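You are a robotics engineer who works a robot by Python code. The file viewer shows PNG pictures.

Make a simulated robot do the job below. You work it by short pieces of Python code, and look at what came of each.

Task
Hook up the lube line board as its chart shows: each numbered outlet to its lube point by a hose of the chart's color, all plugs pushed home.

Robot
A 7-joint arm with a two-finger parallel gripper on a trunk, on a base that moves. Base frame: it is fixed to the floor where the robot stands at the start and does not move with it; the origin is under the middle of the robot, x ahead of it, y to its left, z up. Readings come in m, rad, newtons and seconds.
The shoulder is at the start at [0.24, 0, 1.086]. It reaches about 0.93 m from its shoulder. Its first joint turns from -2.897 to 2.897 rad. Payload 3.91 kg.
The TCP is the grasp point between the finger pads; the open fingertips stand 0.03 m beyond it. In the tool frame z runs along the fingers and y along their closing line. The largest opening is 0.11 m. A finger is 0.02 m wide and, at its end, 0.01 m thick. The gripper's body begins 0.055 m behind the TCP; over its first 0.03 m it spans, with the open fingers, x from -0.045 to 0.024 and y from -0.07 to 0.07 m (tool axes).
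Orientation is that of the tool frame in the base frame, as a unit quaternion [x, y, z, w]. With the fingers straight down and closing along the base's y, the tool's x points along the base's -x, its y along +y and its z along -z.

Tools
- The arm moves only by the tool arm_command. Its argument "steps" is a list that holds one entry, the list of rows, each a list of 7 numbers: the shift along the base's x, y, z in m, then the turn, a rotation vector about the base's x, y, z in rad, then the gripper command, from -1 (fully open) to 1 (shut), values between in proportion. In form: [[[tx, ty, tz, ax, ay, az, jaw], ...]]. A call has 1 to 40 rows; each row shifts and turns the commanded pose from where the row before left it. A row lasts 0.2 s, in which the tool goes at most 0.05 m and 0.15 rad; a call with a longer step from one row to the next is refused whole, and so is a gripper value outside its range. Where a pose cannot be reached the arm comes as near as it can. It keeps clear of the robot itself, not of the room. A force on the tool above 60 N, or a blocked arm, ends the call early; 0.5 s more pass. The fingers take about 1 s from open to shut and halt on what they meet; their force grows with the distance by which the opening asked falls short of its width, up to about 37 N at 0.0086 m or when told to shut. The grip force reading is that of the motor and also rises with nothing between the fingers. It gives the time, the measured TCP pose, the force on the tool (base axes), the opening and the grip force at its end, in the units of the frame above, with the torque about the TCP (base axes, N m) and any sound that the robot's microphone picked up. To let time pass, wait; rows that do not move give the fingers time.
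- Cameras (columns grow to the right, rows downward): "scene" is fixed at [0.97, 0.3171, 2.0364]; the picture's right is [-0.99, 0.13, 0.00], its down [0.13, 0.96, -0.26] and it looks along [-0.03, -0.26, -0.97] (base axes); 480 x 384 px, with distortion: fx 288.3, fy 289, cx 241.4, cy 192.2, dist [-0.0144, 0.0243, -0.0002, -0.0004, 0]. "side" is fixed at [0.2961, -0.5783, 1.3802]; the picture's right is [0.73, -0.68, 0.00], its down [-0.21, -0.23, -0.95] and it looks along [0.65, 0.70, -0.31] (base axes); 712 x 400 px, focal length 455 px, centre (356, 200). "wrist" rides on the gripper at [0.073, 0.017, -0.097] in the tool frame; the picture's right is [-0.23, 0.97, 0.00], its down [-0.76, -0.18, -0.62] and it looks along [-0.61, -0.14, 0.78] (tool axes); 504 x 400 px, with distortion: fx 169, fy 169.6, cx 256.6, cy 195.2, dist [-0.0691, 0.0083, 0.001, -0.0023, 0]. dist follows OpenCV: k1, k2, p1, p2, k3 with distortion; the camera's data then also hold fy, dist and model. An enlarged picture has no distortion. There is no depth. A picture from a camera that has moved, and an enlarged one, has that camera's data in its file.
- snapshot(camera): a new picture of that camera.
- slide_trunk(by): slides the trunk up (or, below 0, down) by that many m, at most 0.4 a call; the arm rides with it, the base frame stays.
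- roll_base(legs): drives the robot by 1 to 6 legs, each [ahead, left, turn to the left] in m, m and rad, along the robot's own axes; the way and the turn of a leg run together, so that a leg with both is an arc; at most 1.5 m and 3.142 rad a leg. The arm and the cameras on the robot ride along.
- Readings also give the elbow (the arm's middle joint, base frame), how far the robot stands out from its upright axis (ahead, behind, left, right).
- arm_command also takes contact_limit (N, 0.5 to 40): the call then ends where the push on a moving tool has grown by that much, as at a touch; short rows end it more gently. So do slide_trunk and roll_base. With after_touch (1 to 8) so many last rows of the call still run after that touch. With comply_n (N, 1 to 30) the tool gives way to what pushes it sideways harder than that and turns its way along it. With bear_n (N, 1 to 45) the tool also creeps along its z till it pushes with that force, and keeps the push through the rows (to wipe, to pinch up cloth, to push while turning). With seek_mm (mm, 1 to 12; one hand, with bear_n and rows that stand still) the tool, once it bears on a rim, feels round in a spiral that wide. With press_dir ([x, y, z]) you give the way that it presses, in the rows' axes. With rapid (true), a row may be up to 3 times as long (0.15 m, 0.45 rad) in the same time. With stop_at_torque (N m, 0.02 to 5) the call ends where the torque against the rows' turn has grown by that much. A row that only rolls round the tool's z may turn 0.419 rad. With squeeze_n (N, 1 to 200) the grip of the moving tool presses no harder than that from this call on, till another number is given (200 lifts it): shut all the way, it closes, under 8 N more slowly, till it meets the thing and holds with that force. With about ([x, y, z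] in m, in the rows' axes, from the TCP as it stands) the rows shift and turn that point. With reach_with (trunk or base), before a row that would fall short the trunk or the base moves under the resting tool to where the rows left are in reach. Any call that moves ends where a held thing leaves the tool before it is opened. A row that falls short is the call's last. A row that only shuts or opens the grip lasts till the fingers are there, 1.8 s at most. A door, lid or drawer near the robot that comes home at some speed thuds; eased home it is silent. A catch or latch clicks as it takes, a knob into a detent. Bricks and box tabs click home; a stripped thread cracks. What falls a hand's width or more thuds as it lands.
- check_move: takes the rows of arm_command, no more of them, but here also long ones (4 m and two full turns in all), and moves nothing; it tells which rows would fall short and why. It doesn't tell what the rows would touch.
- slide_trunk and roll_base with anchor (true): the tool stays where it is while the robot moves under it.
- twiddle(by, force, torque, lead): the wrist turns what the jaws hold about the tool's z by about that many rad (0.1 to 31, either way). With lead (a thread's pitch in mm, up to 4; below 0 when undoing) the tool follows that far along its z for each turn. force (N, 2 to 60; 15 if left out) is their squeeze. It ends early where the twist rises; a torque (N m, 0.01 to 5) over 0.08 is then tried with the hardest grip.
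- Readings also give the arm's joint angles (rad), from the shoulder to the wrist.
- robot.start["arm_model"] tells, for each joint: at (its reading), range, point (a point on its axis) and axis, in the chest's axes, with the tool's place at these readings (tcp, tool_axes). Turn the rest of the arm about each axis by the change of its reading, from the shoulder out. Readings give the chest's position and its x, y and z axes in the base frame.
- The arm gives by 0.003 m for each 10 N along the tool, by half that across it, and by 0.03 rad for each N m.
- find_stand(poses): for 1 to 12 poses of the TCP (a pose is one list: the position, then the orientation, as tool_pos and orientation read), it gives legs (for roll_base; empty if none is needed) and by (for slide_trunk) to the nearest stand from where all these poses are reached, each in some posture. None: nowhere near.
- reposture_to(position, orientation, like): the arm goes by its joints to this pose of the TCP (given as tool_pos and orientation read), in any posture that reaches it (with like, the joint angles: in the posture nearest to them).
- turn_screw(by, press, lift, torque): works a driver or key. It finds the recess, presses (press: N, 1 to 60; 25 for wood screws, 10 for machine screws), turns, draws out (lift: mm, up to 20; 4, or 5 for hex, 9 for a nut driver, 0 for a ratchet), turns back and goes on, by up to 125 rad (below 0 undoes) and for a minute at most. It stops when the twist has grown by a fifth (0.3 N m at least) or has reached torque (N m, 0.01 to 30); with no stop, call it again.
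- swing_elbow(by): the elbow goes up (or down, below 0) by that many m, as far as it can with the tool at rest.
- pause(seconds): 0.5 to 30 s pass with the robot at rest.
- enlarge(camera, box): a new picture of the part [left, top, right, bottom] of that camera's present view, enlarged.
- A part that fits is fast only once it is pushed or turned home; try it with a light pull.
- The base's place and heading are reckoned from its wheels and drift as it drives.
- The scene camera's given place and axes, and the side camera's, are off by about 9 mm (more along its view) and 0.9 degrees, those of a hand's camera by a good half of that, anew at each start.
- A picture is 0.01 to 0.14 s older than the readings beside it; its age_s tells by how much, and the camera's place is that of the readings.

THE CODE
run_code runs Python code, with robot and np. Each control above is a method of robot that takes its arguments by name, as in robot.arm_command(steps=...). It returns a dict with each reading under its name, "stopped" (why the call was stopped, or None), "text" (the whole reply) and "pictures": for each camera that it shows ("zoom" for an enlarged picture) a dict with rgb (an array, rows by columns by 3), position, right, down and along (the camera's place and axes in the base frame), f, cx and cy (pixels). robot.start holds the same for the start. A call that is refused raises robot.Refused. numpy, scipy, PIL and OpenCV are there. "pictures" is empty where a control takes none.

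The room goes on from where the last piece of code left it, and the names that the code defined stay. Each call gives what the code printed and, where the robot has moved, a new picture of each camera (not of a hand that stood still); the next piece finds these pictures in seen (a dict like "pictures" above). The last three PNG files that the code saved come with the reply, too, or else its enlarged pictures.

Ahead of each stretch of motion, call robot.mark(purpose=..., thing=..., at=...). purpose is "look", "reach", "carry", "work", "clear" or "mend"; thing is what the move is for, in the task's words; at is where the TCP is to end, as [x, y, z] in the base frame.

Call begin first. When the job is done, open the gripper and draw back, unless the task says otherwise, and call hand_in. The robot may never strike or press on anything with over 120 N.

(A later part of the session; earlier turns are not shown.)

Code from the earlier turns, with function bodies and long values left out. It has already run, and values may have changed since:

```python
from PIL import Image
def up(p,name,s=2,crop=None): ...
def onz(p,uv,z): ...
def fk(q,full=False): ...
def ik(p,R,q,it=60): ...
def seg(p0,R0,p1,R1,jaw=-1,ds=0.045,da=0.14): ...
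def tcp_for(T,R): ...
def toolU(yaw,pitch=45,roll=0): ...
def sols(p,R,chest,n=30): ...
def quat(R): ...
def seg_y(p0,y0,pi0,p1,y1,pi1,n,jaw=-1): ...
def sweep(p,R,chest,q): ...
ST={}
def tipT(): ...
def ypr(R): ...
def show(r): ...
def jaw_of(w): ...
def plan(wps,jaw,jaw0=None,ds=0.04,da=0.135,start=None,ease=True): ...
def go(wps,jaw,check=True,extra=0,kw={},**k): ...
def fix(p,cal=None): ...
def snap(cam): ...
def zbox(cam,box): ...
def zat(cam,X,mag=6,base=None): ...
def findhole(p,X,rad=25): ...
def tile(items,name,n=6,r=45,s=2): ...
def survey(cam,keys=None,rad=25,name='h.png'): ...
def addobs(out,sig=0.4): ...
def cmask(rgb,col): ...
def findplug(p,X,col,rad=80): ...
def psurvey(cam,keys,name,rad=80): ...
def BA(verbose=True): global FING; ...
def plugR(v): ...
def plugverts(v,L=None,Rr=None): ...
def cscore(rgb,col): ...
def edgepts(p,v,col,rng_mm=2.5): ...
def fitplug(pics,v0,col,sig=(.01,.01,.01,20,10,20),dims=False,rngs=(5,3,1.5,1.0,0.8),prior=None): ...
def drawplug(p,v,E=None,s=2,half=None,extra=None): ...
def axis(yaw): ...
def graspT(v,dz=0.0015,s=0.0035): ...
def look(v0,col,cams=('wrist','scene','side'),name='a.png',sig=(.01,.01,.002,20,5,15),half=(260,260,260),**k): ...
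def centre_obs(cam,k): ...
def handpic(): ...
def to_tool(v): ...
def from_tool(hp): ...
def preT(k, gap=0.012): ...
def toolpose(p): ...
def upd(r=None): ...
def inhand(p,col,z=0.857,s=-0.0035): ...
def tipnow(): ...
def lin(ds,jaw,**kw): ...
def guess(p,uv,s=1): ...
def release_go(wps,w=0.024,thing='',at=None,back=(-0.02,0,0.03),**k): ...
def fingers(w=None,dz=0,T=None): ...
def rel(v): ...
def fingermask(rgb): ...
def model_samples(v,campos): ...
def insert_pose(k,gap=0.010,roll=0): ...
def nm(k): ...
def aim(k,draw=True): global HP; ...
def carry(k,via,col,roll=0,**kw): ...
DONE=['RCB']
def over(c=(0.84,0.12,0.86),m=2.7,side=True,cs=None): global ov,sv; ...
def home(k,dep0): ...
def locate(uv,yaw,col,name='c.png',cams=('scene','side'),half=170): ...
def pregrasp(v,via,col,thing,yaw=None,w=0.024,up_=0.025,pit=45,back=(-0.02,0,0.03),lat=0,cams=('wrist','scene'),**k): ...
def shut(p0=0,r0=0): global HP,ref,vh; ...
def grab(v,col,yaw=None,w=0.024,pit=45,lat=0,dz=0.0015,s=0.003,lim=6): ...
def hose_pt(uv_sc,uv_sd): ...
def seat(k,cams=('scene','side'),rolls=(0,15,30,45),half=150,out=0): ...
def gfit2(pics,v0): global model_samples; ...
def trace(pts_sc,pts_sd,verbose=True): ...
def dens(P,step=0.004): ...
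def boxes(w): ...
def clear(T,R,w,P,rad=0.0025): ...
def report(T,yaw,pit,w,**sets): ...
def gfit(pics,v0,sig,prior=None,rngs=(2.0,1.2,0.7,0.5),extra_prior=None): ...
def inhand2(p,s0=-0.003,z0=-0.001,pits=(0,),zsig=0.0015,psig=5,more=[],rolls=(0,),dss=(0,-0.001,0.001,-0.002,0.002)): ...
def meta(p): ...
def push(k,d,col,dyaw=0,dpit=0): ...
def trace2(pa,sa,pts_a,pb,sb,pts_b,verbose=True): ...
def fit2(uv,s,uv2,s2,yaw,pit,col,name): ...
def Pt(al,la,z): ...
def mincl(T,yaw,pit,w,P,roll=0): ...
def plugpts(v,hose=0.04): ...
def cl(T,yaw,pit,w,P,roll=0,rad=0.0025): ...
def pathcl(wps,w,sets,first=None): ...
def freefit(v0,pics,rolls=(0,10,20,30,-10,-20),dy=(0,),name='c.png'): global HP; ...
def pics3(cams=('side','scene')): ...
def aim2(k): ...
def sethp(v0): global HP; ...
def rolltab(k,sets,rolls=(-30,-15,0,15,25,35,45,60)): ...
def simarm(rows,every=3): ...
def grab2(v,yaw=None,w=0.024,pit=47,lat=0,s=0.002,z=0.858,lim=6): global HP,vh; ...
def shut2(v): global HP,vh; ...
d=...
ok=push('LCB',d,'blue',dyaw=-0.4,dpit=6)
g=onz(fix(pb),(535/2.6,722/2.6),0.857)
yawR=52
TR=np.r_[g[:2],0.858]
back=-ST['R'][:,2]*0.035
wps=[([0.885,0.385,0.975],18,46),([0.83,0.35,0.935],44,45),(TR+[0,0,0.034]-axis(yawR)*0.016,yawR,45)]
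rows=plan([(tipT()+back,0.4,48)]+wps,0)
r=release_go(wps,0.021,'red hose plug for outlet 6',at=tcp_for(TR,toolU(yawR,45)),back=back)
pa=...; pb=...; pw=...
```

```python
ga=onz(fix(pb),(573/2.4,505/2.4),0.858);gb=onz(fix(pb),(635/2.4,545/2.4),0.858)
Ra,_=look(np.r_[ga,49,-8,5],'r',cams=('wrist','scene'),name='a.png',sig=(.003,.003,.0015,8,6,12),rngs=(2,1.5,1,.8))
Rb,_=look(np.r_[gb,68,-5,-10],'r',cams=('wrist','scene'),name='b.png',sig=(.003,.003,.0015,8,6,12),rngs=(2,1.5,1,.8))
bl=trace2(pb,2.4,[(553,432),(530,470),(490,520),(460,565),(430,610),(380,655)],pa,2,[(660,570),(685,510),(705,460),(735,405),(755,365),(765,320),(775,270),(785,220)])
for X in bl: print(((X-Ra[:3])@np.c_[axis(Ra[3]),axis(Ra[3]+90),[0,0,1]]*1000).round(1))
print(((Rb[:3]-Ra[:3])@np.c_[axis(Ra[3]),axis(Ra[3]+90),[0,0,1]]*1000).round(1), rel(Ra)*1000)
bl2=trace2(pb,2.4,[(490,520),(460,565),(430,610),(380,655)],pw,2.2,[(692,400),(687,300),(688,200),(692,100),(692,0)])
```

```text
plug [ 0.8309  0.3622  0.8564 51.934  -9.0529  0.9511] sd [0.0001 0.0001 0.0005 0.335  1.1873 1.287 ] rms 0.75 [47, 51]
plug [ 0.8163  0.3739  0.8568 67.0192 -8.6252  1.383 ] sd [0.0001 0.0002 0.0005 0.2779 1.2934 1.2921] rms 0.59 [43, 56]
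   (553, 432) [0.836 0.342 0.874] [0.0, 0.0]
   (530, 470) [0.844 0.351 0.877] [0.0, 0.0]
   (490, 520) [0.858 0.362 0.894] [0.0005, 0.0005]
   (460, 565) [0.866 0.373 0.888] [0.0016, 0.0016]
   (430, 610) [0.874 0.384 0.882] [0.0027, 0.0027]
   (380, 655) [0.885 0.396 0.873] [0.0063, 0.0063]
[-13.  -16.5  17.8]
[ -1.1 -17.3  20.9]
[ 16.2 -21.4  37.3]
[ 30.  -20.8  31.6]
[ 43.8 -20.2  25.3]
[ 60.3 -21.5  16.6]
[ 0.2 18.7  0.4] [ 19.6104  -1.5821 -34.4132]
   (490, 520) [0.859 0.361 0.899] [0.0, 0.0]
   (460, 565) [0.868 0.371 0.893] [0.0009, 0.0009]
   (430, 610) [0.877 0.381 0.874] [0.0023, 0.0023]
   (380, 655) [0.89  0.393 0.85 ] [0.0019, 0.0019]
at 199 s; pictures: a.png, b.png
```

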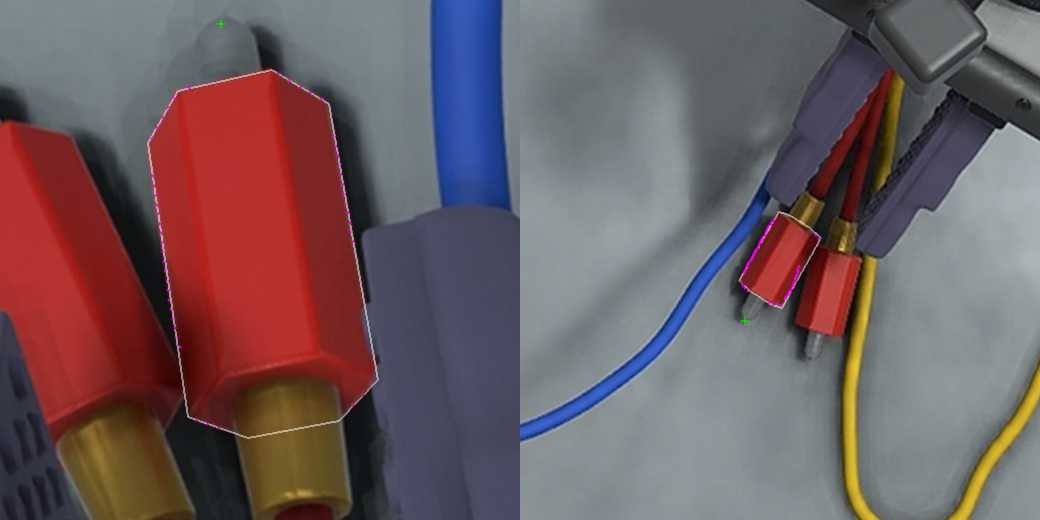

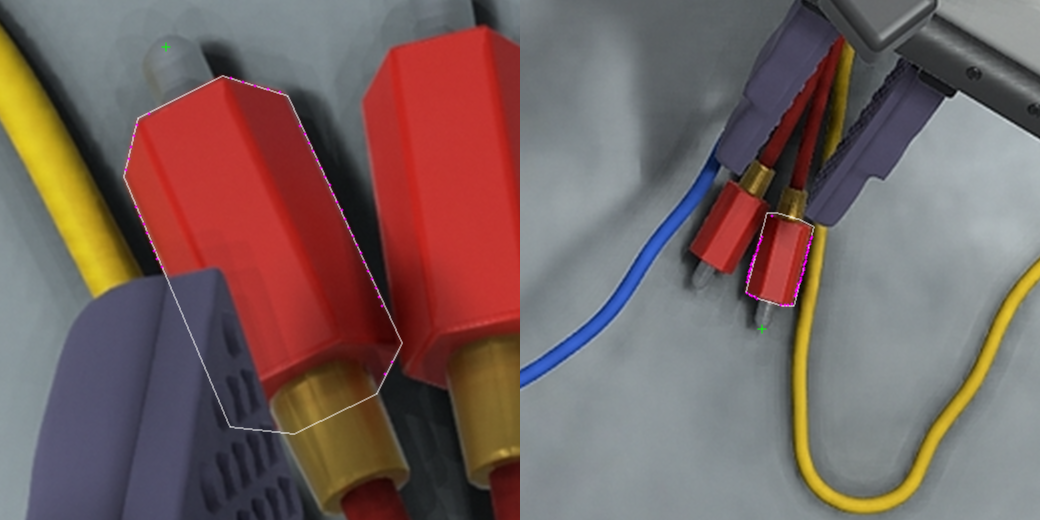

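```python
yawR=53;ax,la=axis(yawR),axis(yawR+90);c0=np.r_[Ra[:2],0]
P=lambda s,l,z:c0+ax*s+la*l+[0,0,z]
wps=[(P(-0.006,0.006,0.888),yawR,43),(P(0.004,0.005,0.8775),yawR,41),(P(0.008,-0.0055,0.8755),yawR,40),(P(0.0075,-0.0058,0.867),yawR,40),(P(0.003,-0.005,0.858),yawR,40)]
r=go(wps,jaw_of(0.021),ds=0.005,kw=dict(contact_limit=5));print(tipT()-wps[-1][0])
up(zbox('wrist',[196,110,316,206]),'a.png',1.8)
```

```text
t 202.3 stop stopped in row 14: the force on the tool changed by as much as was asked; the commanded pose now lies on the row's line, as far along as the tool got | T [0.8417 0.3662 0.8688] ypr [53.  40.1  0.3] F [-0.1, 0.2, 2.5] M [0.06, 0.0, -0.03] w 0.0211 gf 0.1
   q [-1.403, 1.412, 1.58, 2.018, 2.416, 1.595, -1.497] elbow [0.4361, 0.4223, 1.033] chest [0.2427, 0.0761, 1.0906] []
[0.005  0.0046 0.0108]
at 202 s; pictures: scene, wrist, side, a.png
```

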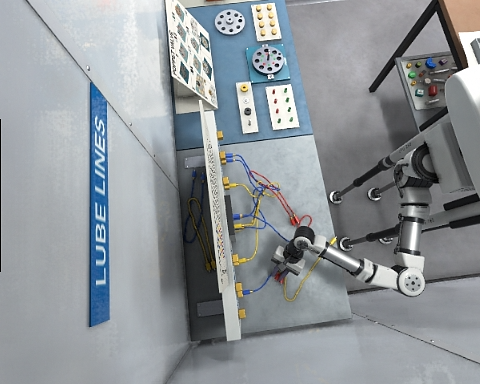

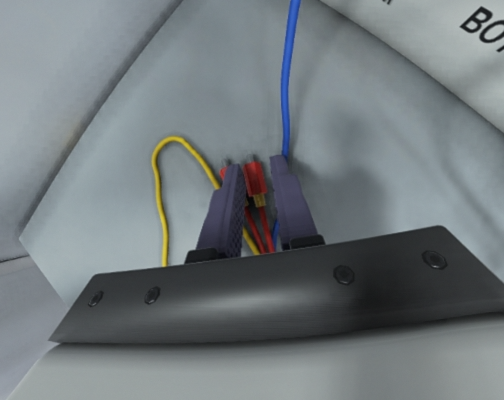

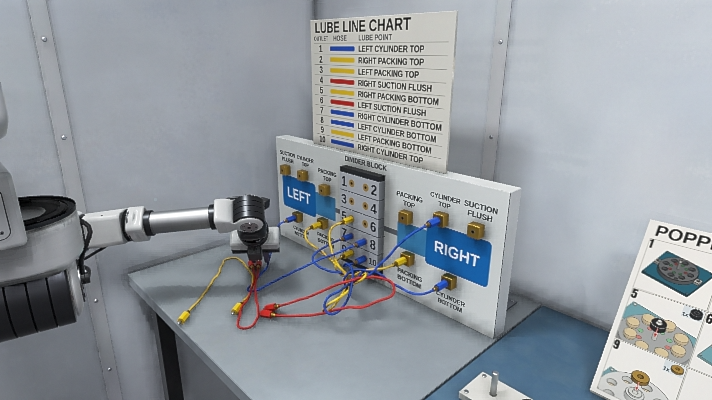

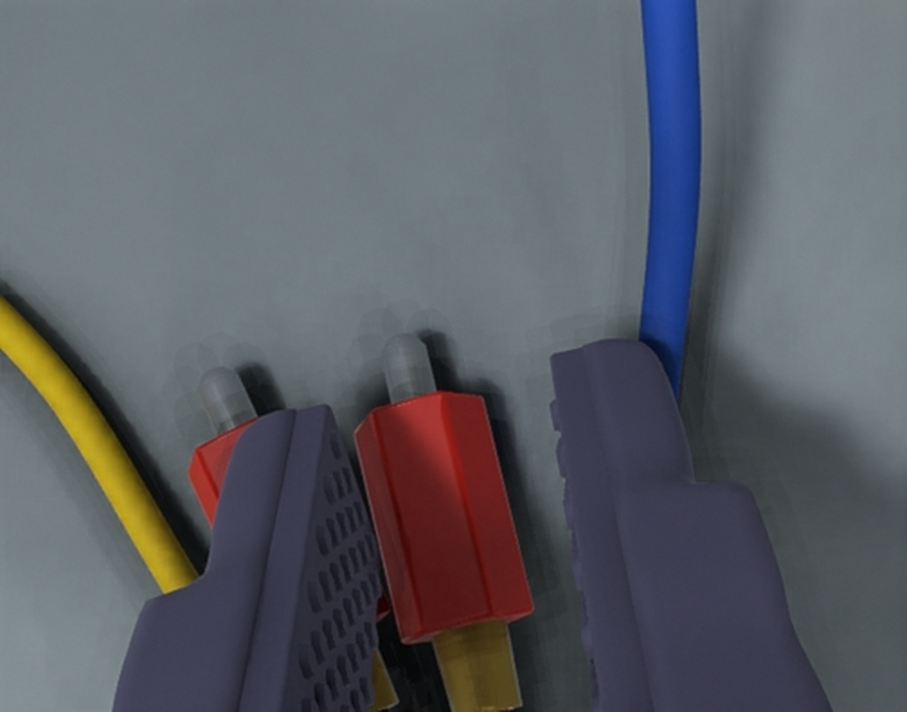

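```python
Ra,_=look(Ra,'r',cams=('wrist','scene'),name='a.png',sig=(.003,.003,.0015,8,6,12),rngs=(2,1.5,1,.8));print(rel(Ra)*1000, rel(Rb)*1000)
up(zat('side',Ra[:3]),'b.png',2)
```

```text
plug [ 0.834   0.3644  0.854  56.4079 -5.0279 13.427 ] sd [0.0001 0.0002 0.0007 0.307  2.0049 2.7273] rms 0.63 [41, 31]
[ -6.1525   5.054  -14.8691] [ -9.1428  24.9265 -12.0664]
at 202 s; pictures: a.png, b.png
```

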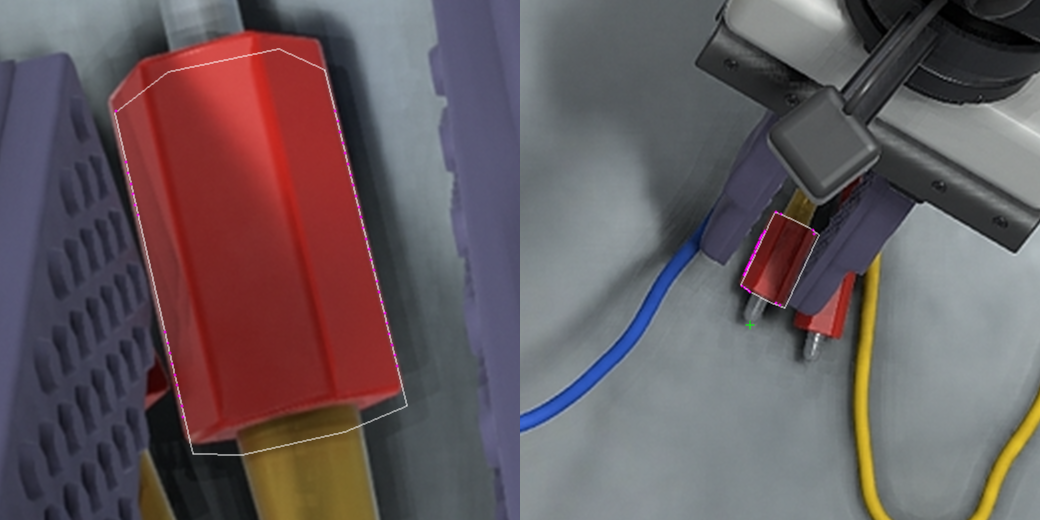

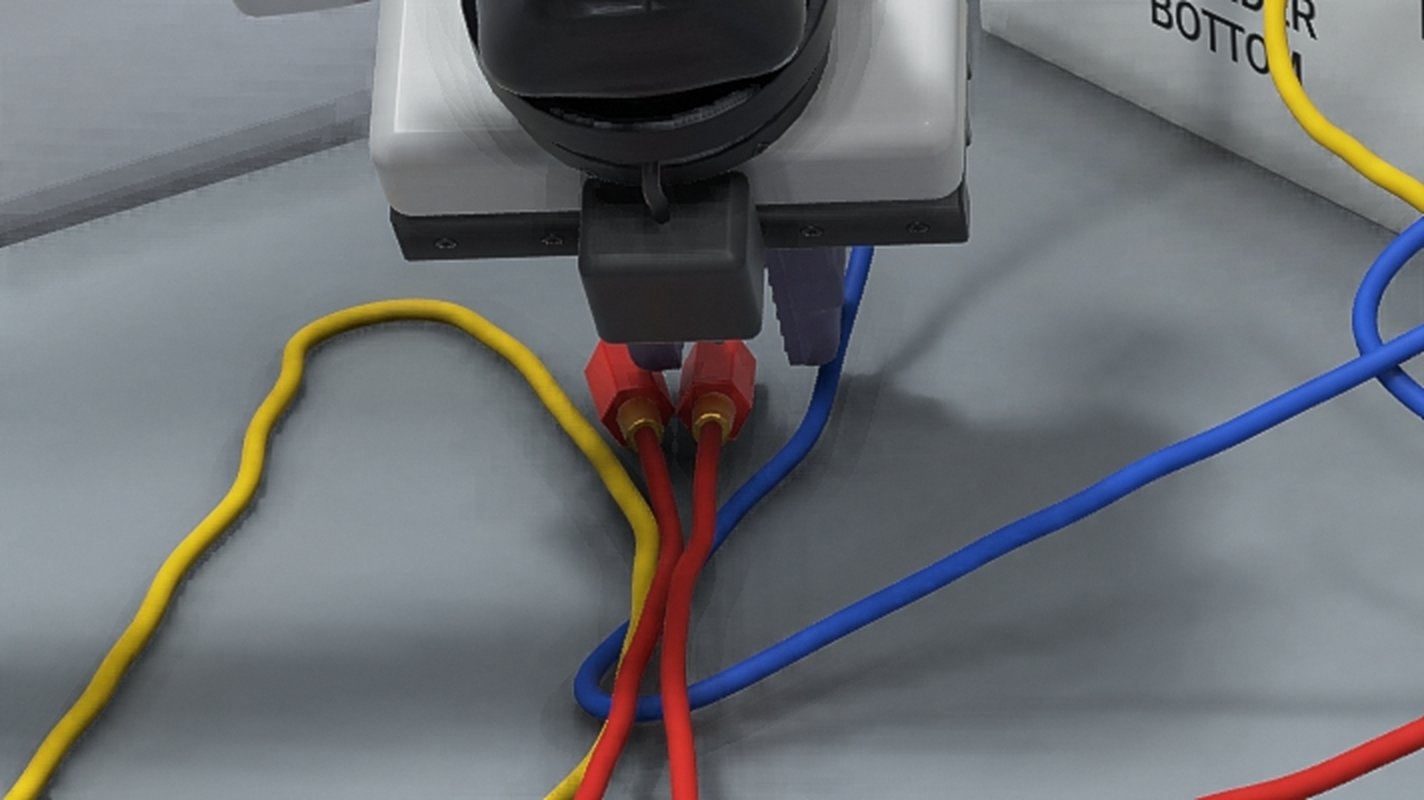

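```python
T0=tipT();Q=lambda s,l,z:T0+ax*s+la*l+[0,0,z]
wps=[(Q(0.003,-0.001,0.0012),yawR,40),(Q(0.007,-0.0033,0.0005),yawR,40),(Q(0.007,-0.004,-0.0042),yawR,40),(Q(0.007,-0.012,-0.0045),yawR,40),(Q(0.004,-0.011,-0.0105),yawR,40)]
r=go(wps,jaw_of(0.021),ds=0.004,kw=dict(contact_limit=5));print(tipT()-wps[-1][0])
up(zbox('wrist',[196,110,316,206]),'a.png',1.8);up(zat('side',Ra[:3]),'b.png',2)
```

```text
t 203.8 stop stopped in row 5: the force on the tool changed by as much as was asked; the commanded pose now lies on the row's line, as far along as the tool got | T [0.8493 0.3701 0.8682] ypr [52.9 39.6  0. ] F [-0.3, -0.4, 0.3] M [-0.02, 0.01, 0.02] w 0.0214 gf 0.0
   q [-1.391, 1.412, 1.573, 1.988, 2.405, 1.583, -1.484] elbow [0.4402, 0.42, 1.0306] chest [0.2428, 0.076, 1.0906] []
[-0.0036  0.0073  0.0098]
at 204 s; pictures: scene, wrist, side, a.png, b.png
```

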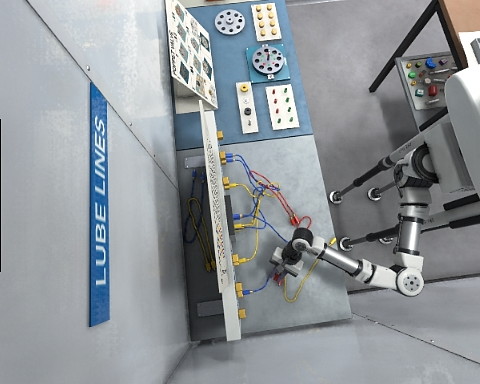

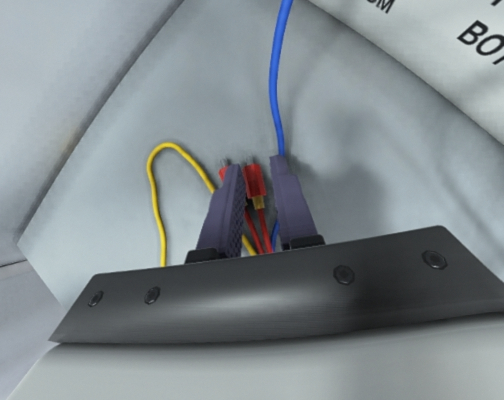

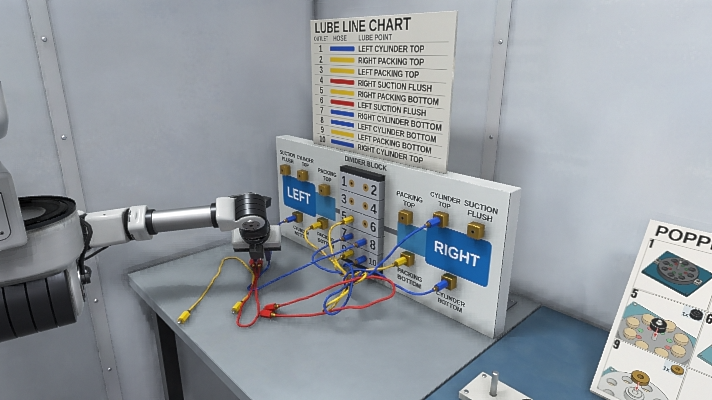

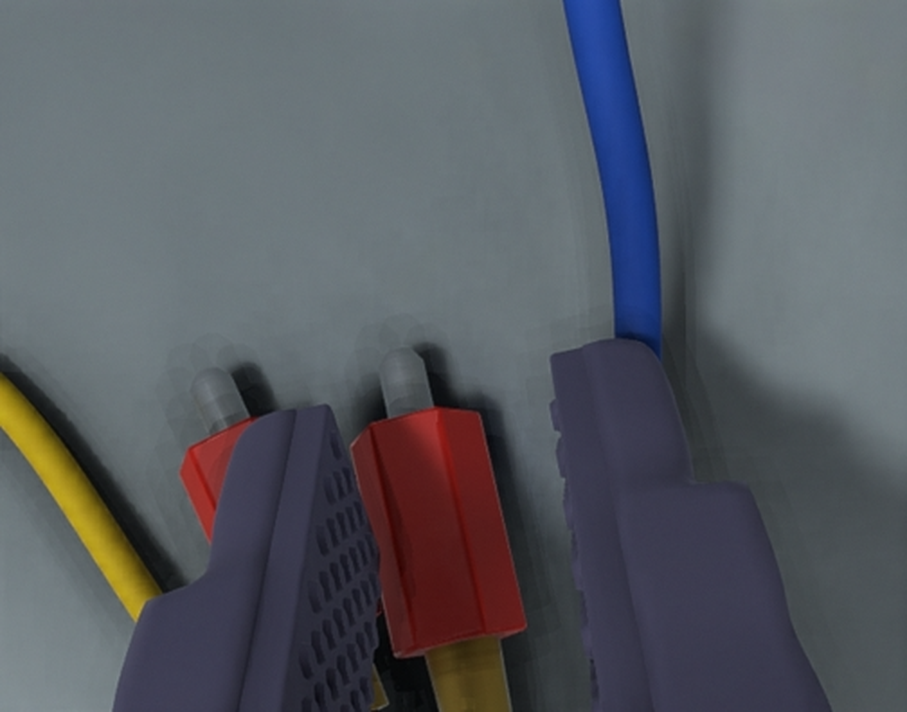

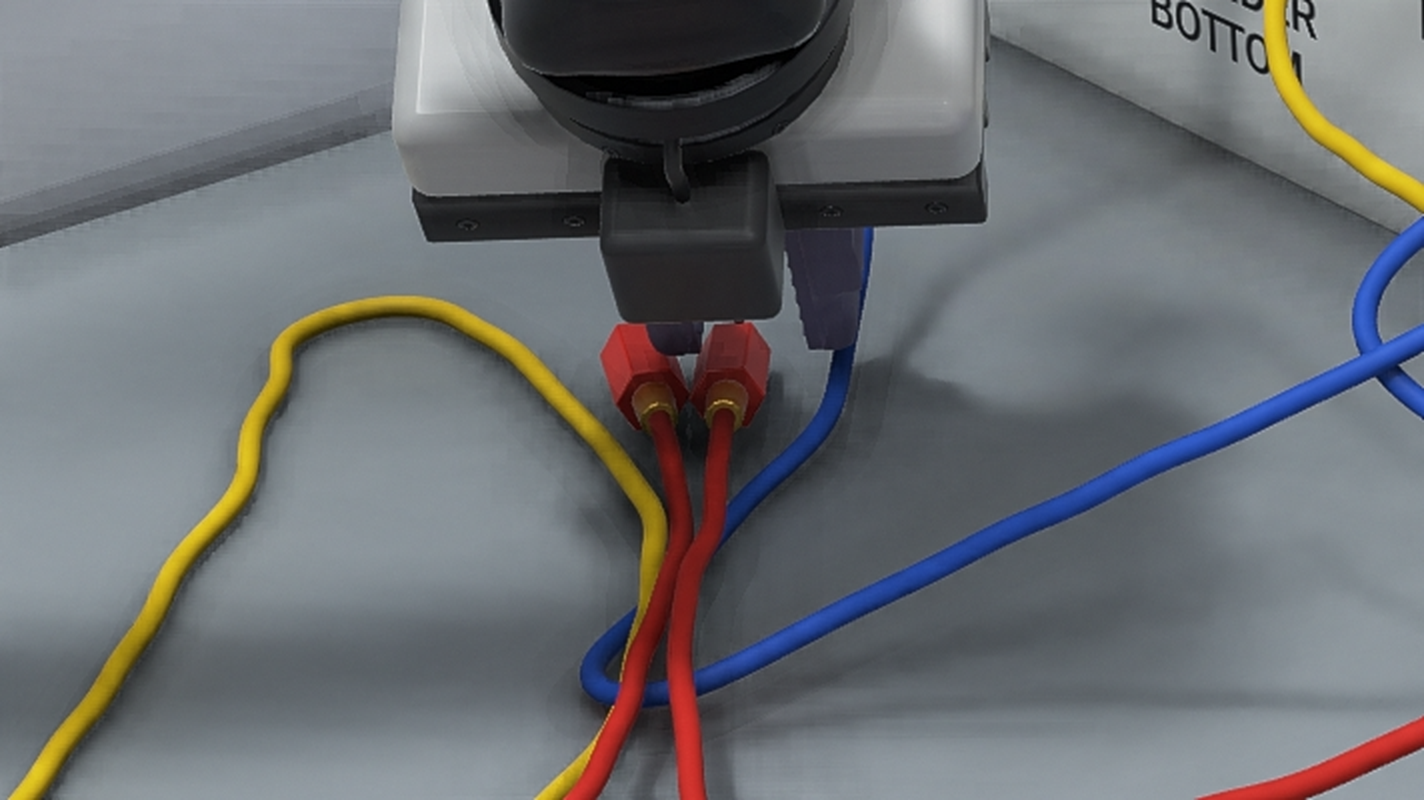

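```python
robot.mark(purpose='mend',thing='part the two red plugs',at=list(ST['p']+ax*0.006-la*0.003+[0,0,-0.006]))
T0=tipT()
wps=[(Q(0.0,0,0.004),yawR,40),(Q(0.006,-0.0035,0.004),yawR,40),(Q(0.0075,-0.004,-0.001),yawR,40),(Q(0.0075,-0.004,-0.008),yawR,40)]
r=go(wps,jaw_of(0.021),ds=0.003,kw=dict(contact_limit=2.5));print(tipT()-wps[-1][0])
up(zbox('wrist',[196,110,316,206]),'a.png',1.8);up(zat('side',Ra[:3]),'b.png',2)
```

```text
t 206.0 stop stopped in row 8: the force on the tool changed by as much as was asked; the commanded pose now lies on the row's line, as far along as the tool got | T [0.8557 0.3719 0.8703] ypr [52.9 40.   0.3] F [-1.1, -0.6, 0.7] M [-0.04, 0.0, -0.02] w 0.0214 gf 0.1
   q [-1.375, 1.415, 1.573, 1.963, 2.41, 1.576, -1.477] elbow [0.4461, 0.4176, 1.0334] chest [0.2428, 0.076, 1.0906] []
[-0.0013 -0.0017  0.0102]
at 206 s; pictures: scene, wrist, side, a.png, b.png
```

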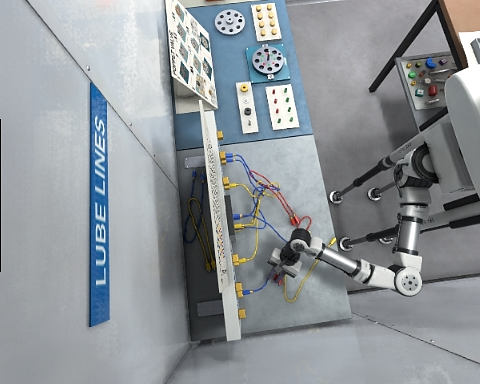

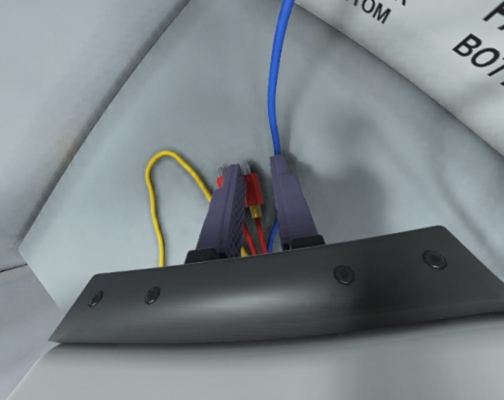

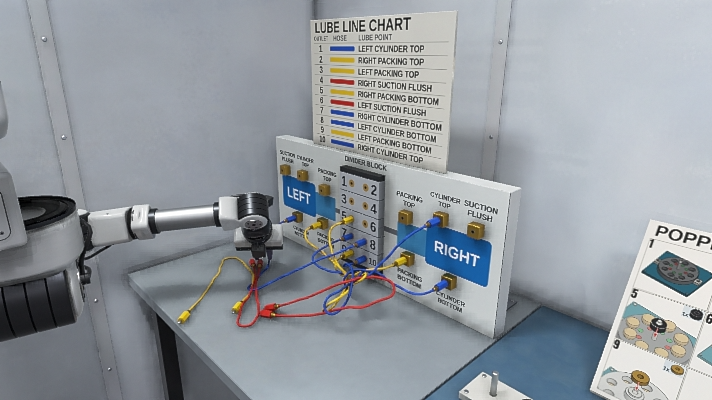

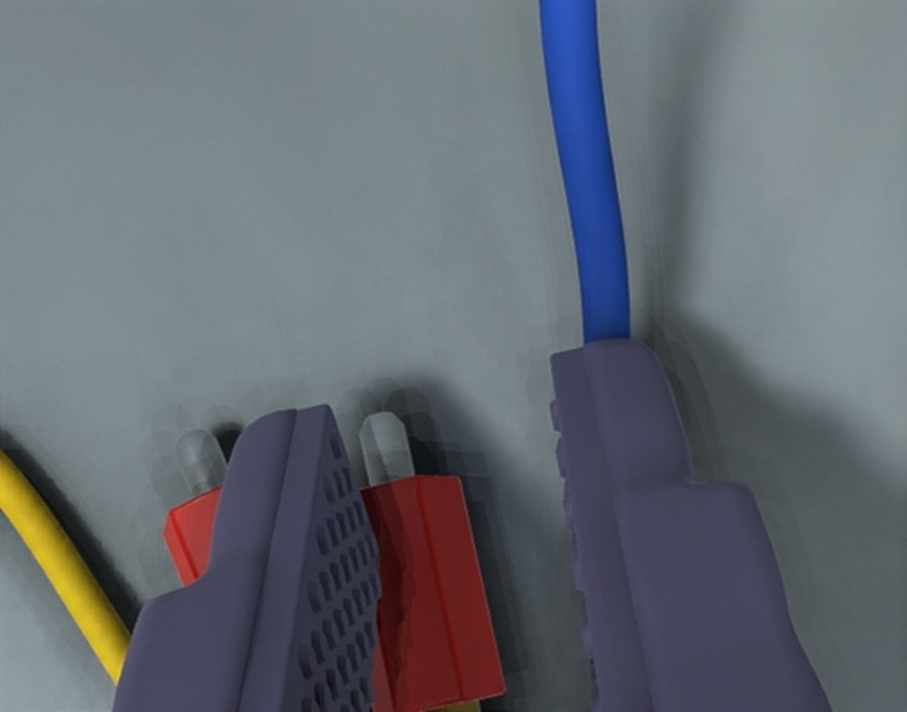

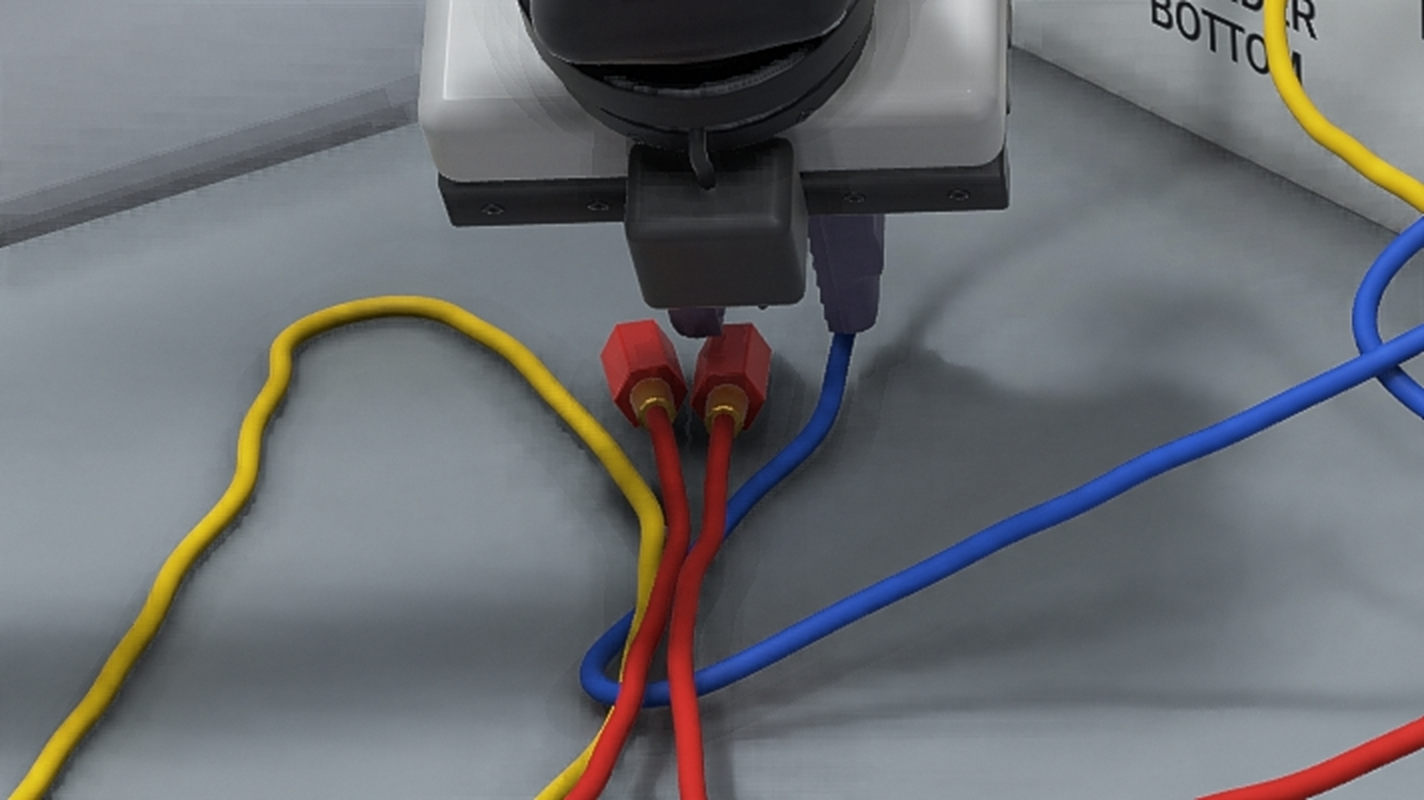

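```python
pb=zat('scene',np.array([0.84,0.37,0.865]),6);up(pb,'c.png',2.4)
def fit3(v0,cams=('wrist','scene','side'),rolls=(0,12,-12),name='a.png'):
    pics=[zat(c,v0[:3]) for c in cams];res=[]
    for ro in rolls:
        v=v0.copy();v[5]=ro;res.append(gfit(pics,v,(.004,.004,.001,6,5,15),rngs=(2.5,1.5,1.0,0.7)))
    v,E,med,n=max(res,key=lambda o:o[3]-15*o[2]);print('fit',v.round(4),'rel',(rel(v)*1000).round(1),round(med,2),n)
    Image.fromarray(np.hstack([drawplug(p,v,e,1 if p['cam']=='wrist' else 4,190) for p,e in zip(pics,E)])).save(name);return v
Ra=fit3(np.r_[0.8400,0.3685,0.8575,55,-6,10],name='a.png')
Rb=fit3(np.r_[0.8240,0.3785,0.8575,66,-6,0],name='b.png')
```

```text
fit [ 0.8396  0.3667  0.8579 54.5891 -2.2935  0.6794] rel [-13.9   9.7 -12.5] 0.61 219
fit [ 0.8263  0.3793  0.8575 65.9057 -1.8116 -0.047 ] rel [-11.9  27.9 -12.8] 0.49 154
at 206 s; pictures: c.png, a.png, b.png
```

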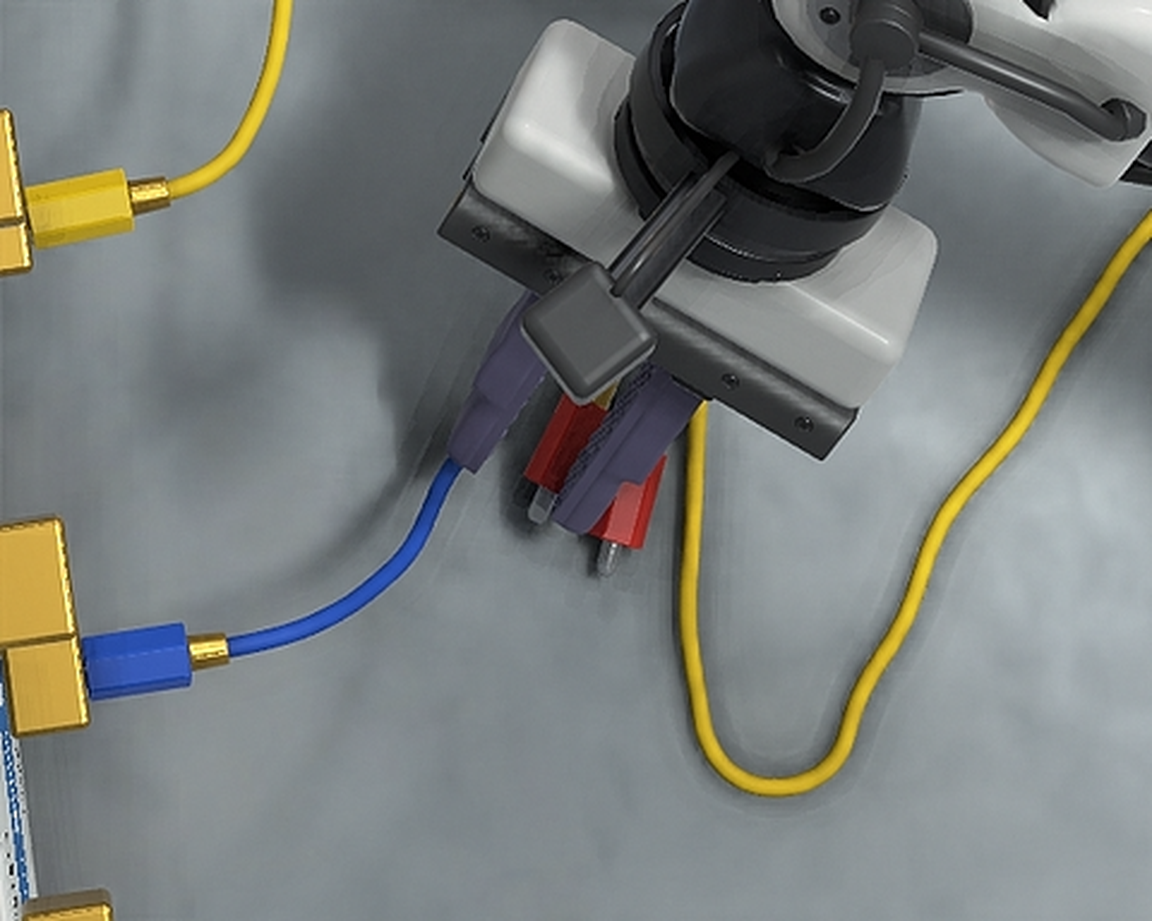

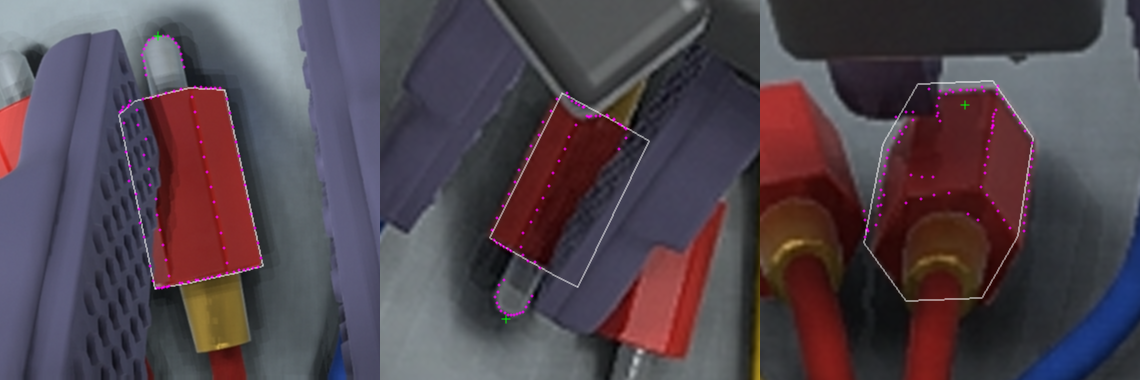

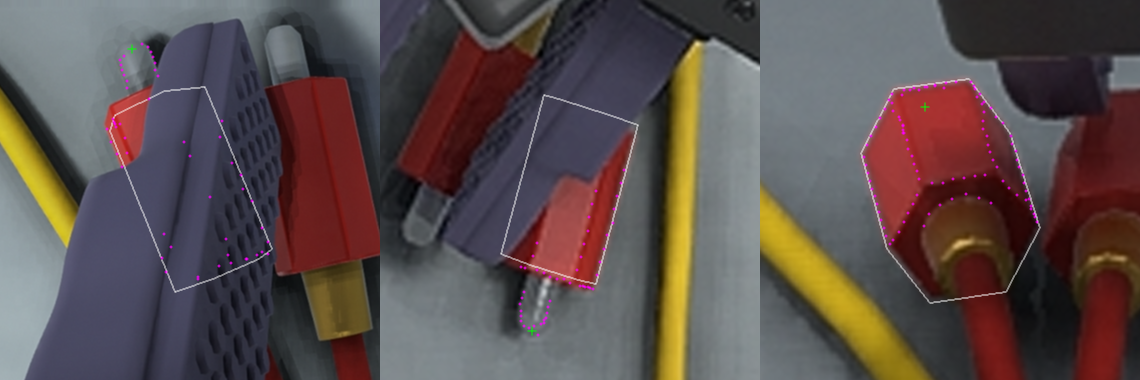

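```python
PRa,PRb=plugpts(Ra),plugpts(Rb);T0=tipT()
seq=[(Q(0.001,0.002,0.003),0.018),(Q(0.007,0.007,0.003),0.016),(Q(0.012,0.008,-0.002),0.016),(Q(0.013,0.008,-0.007),0.016),(Q(0.013,0.008,-0.0108),0.016)]
for T,w in seq: print([round(1000*float(cl(T,yawR,40,w,P_,rad=0)[0]),1) for P_ in(PRa,PRb)])
def steps(seq):
    rows=[];p=tipT()
    for T,w in seq: rows.append([float(x) for x in np.r_[T-p,0,0,0,w if w==1.0 else jaw_of(w)]]);p=T
    return rows
r=upd(robot.arm_command(steps=[steps(seq)],contact_limit=4));show(r);print(((tipT()-seq[-1][0])@np.c_[ax,la,[0,0,1]]*1000).round(1))
up(zbox('wrist',[196,125,316,221]),'a.png',1.8);up(zat('side',Ra[:3]),'b.png',2)
```

```text
[2.4, 4.7]
[2.8, 3.1]
[3.1, 1.1]
[2.0, 0.5]
[2.0, -0.5]
t 207.8 stop stopped in row 5: the force on the tool changed by as much as was asked; the commanded pose now lies on the row's line, as far along as the tool got | T [0.8571 0.3866 0.8693] ypr [52.8 40.   0.3] F [-0.5, -0.5, 1.6] M [0.0, 0.02, 0.0] w 0.0162 gf 0.0
   q [-1.389, 1.415, 1.571, 1.936, 2.409, 1.548, -1.445] elbow [0.4414, 0.423, 1.0336] chest [0.2427, 0.076, 1.0906] []
[-0.4 -0.2  9.8]
at 208 s; pictures: scene, wrist, side, a.png, b.png
```

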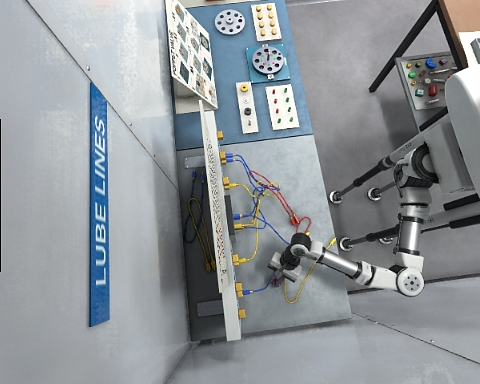

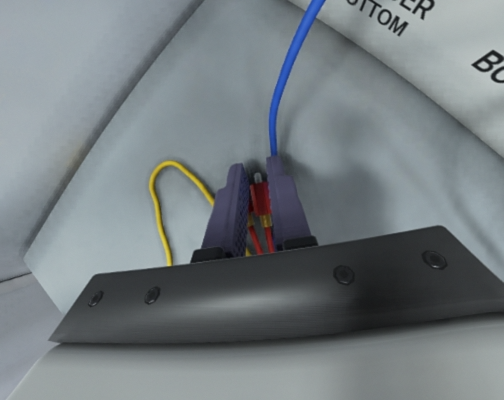

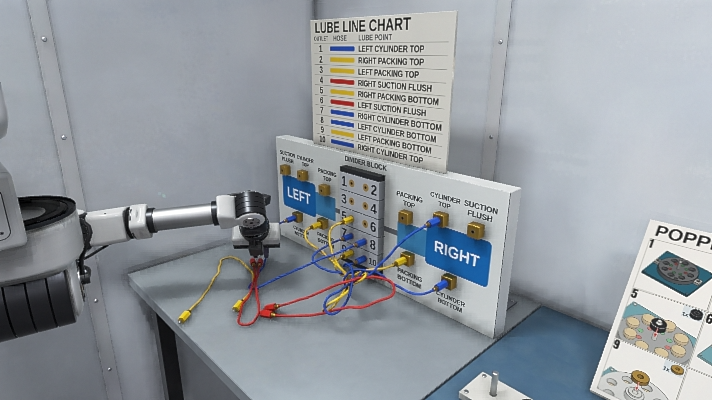

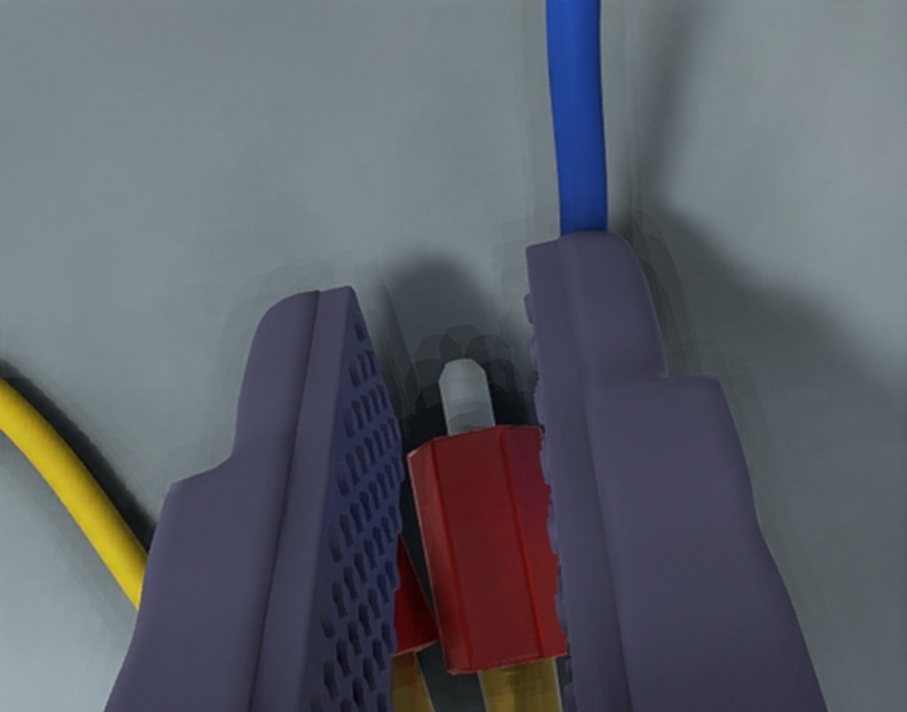

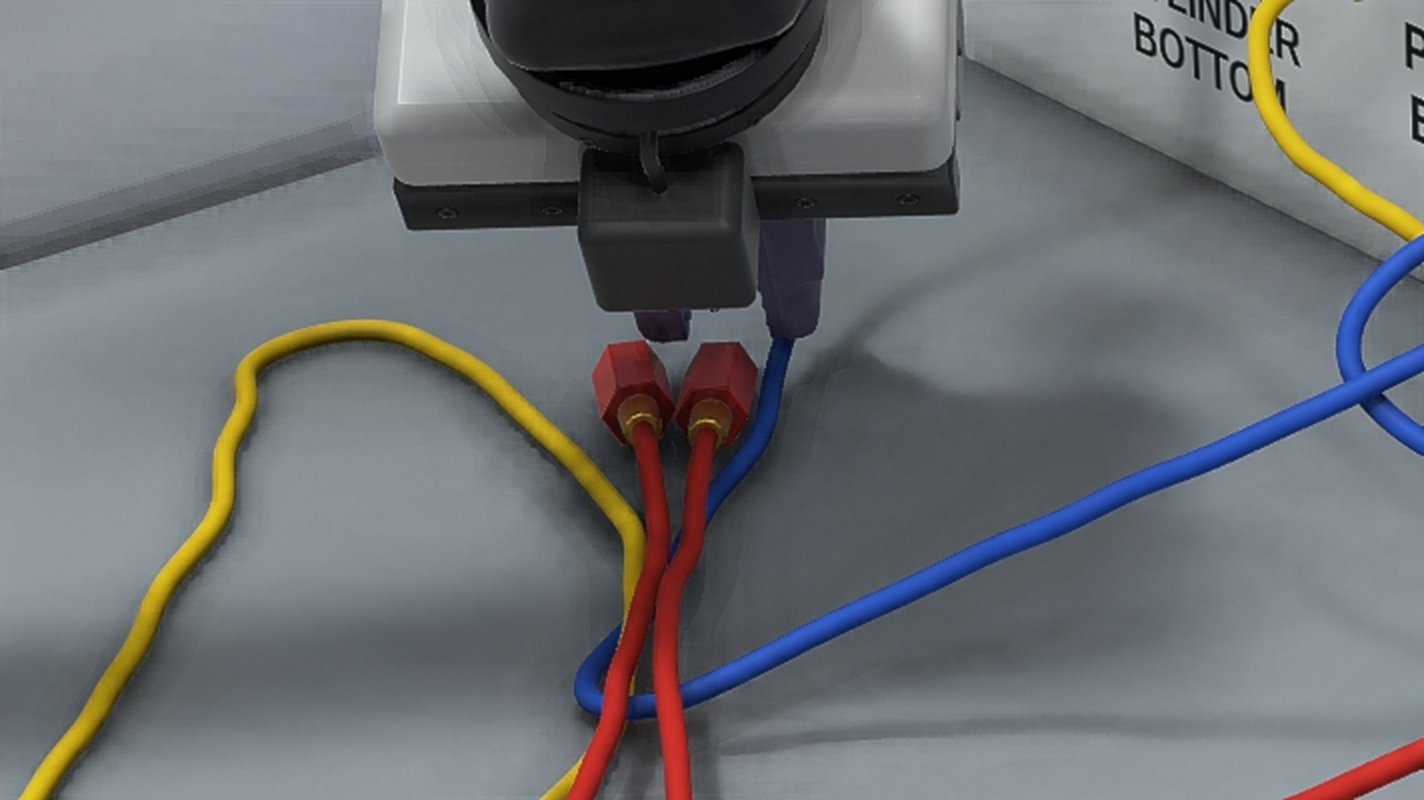

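```python
r=robot.pause(seconds=1.0);print(r['text'][:900])
up(zat('scene',np.array([0.86,0.38,0.865]),6),'a.png',2.6)
pa=zat('side',tipT());Image.fromarray(pa['rgb']).crop((256,110,456,290)).resize((1200,1080),Image.LANCZOS).save('b.png')
up(zbox('wrist',[200,40,380,183]),'c.png',2)
```

```text
time: 208.8
tool_pos: [0.8461, 0.3731, 0.8919]
orientation: [0.842, 0.417, 0.304, -0.155]
contact_force: [0.0, -0.3, 0.8]
mean force: [-0.45, -0.11, -0.01]
moment: [-0.03, 0.01, -0.02]
width: 0.0162
grip_force: 0.0
joint angles: [-1.391, 1.415, 1.569, 1.934, 2.409, 1.546, -1.443]
elbow: [0.4398, 0.4175, 1.0362]
trunk travel left (down, up): [-0.605, 0.077]
robot x, y, heading: [0.1068, 0.0811, 0.006]
stands out: [0.779, 0.34, 0.414, 0.34]
chest position: [0.2429, 0.0761, 1.0906]
chest axes: [[1.0, 0.0034, 0.0], [-0.0034, 1.0, 0.0], [0.0, 0.0, 1.0]]
at 209 s; pictures: scene, wrist, side, a.png, b.png, c.png
```

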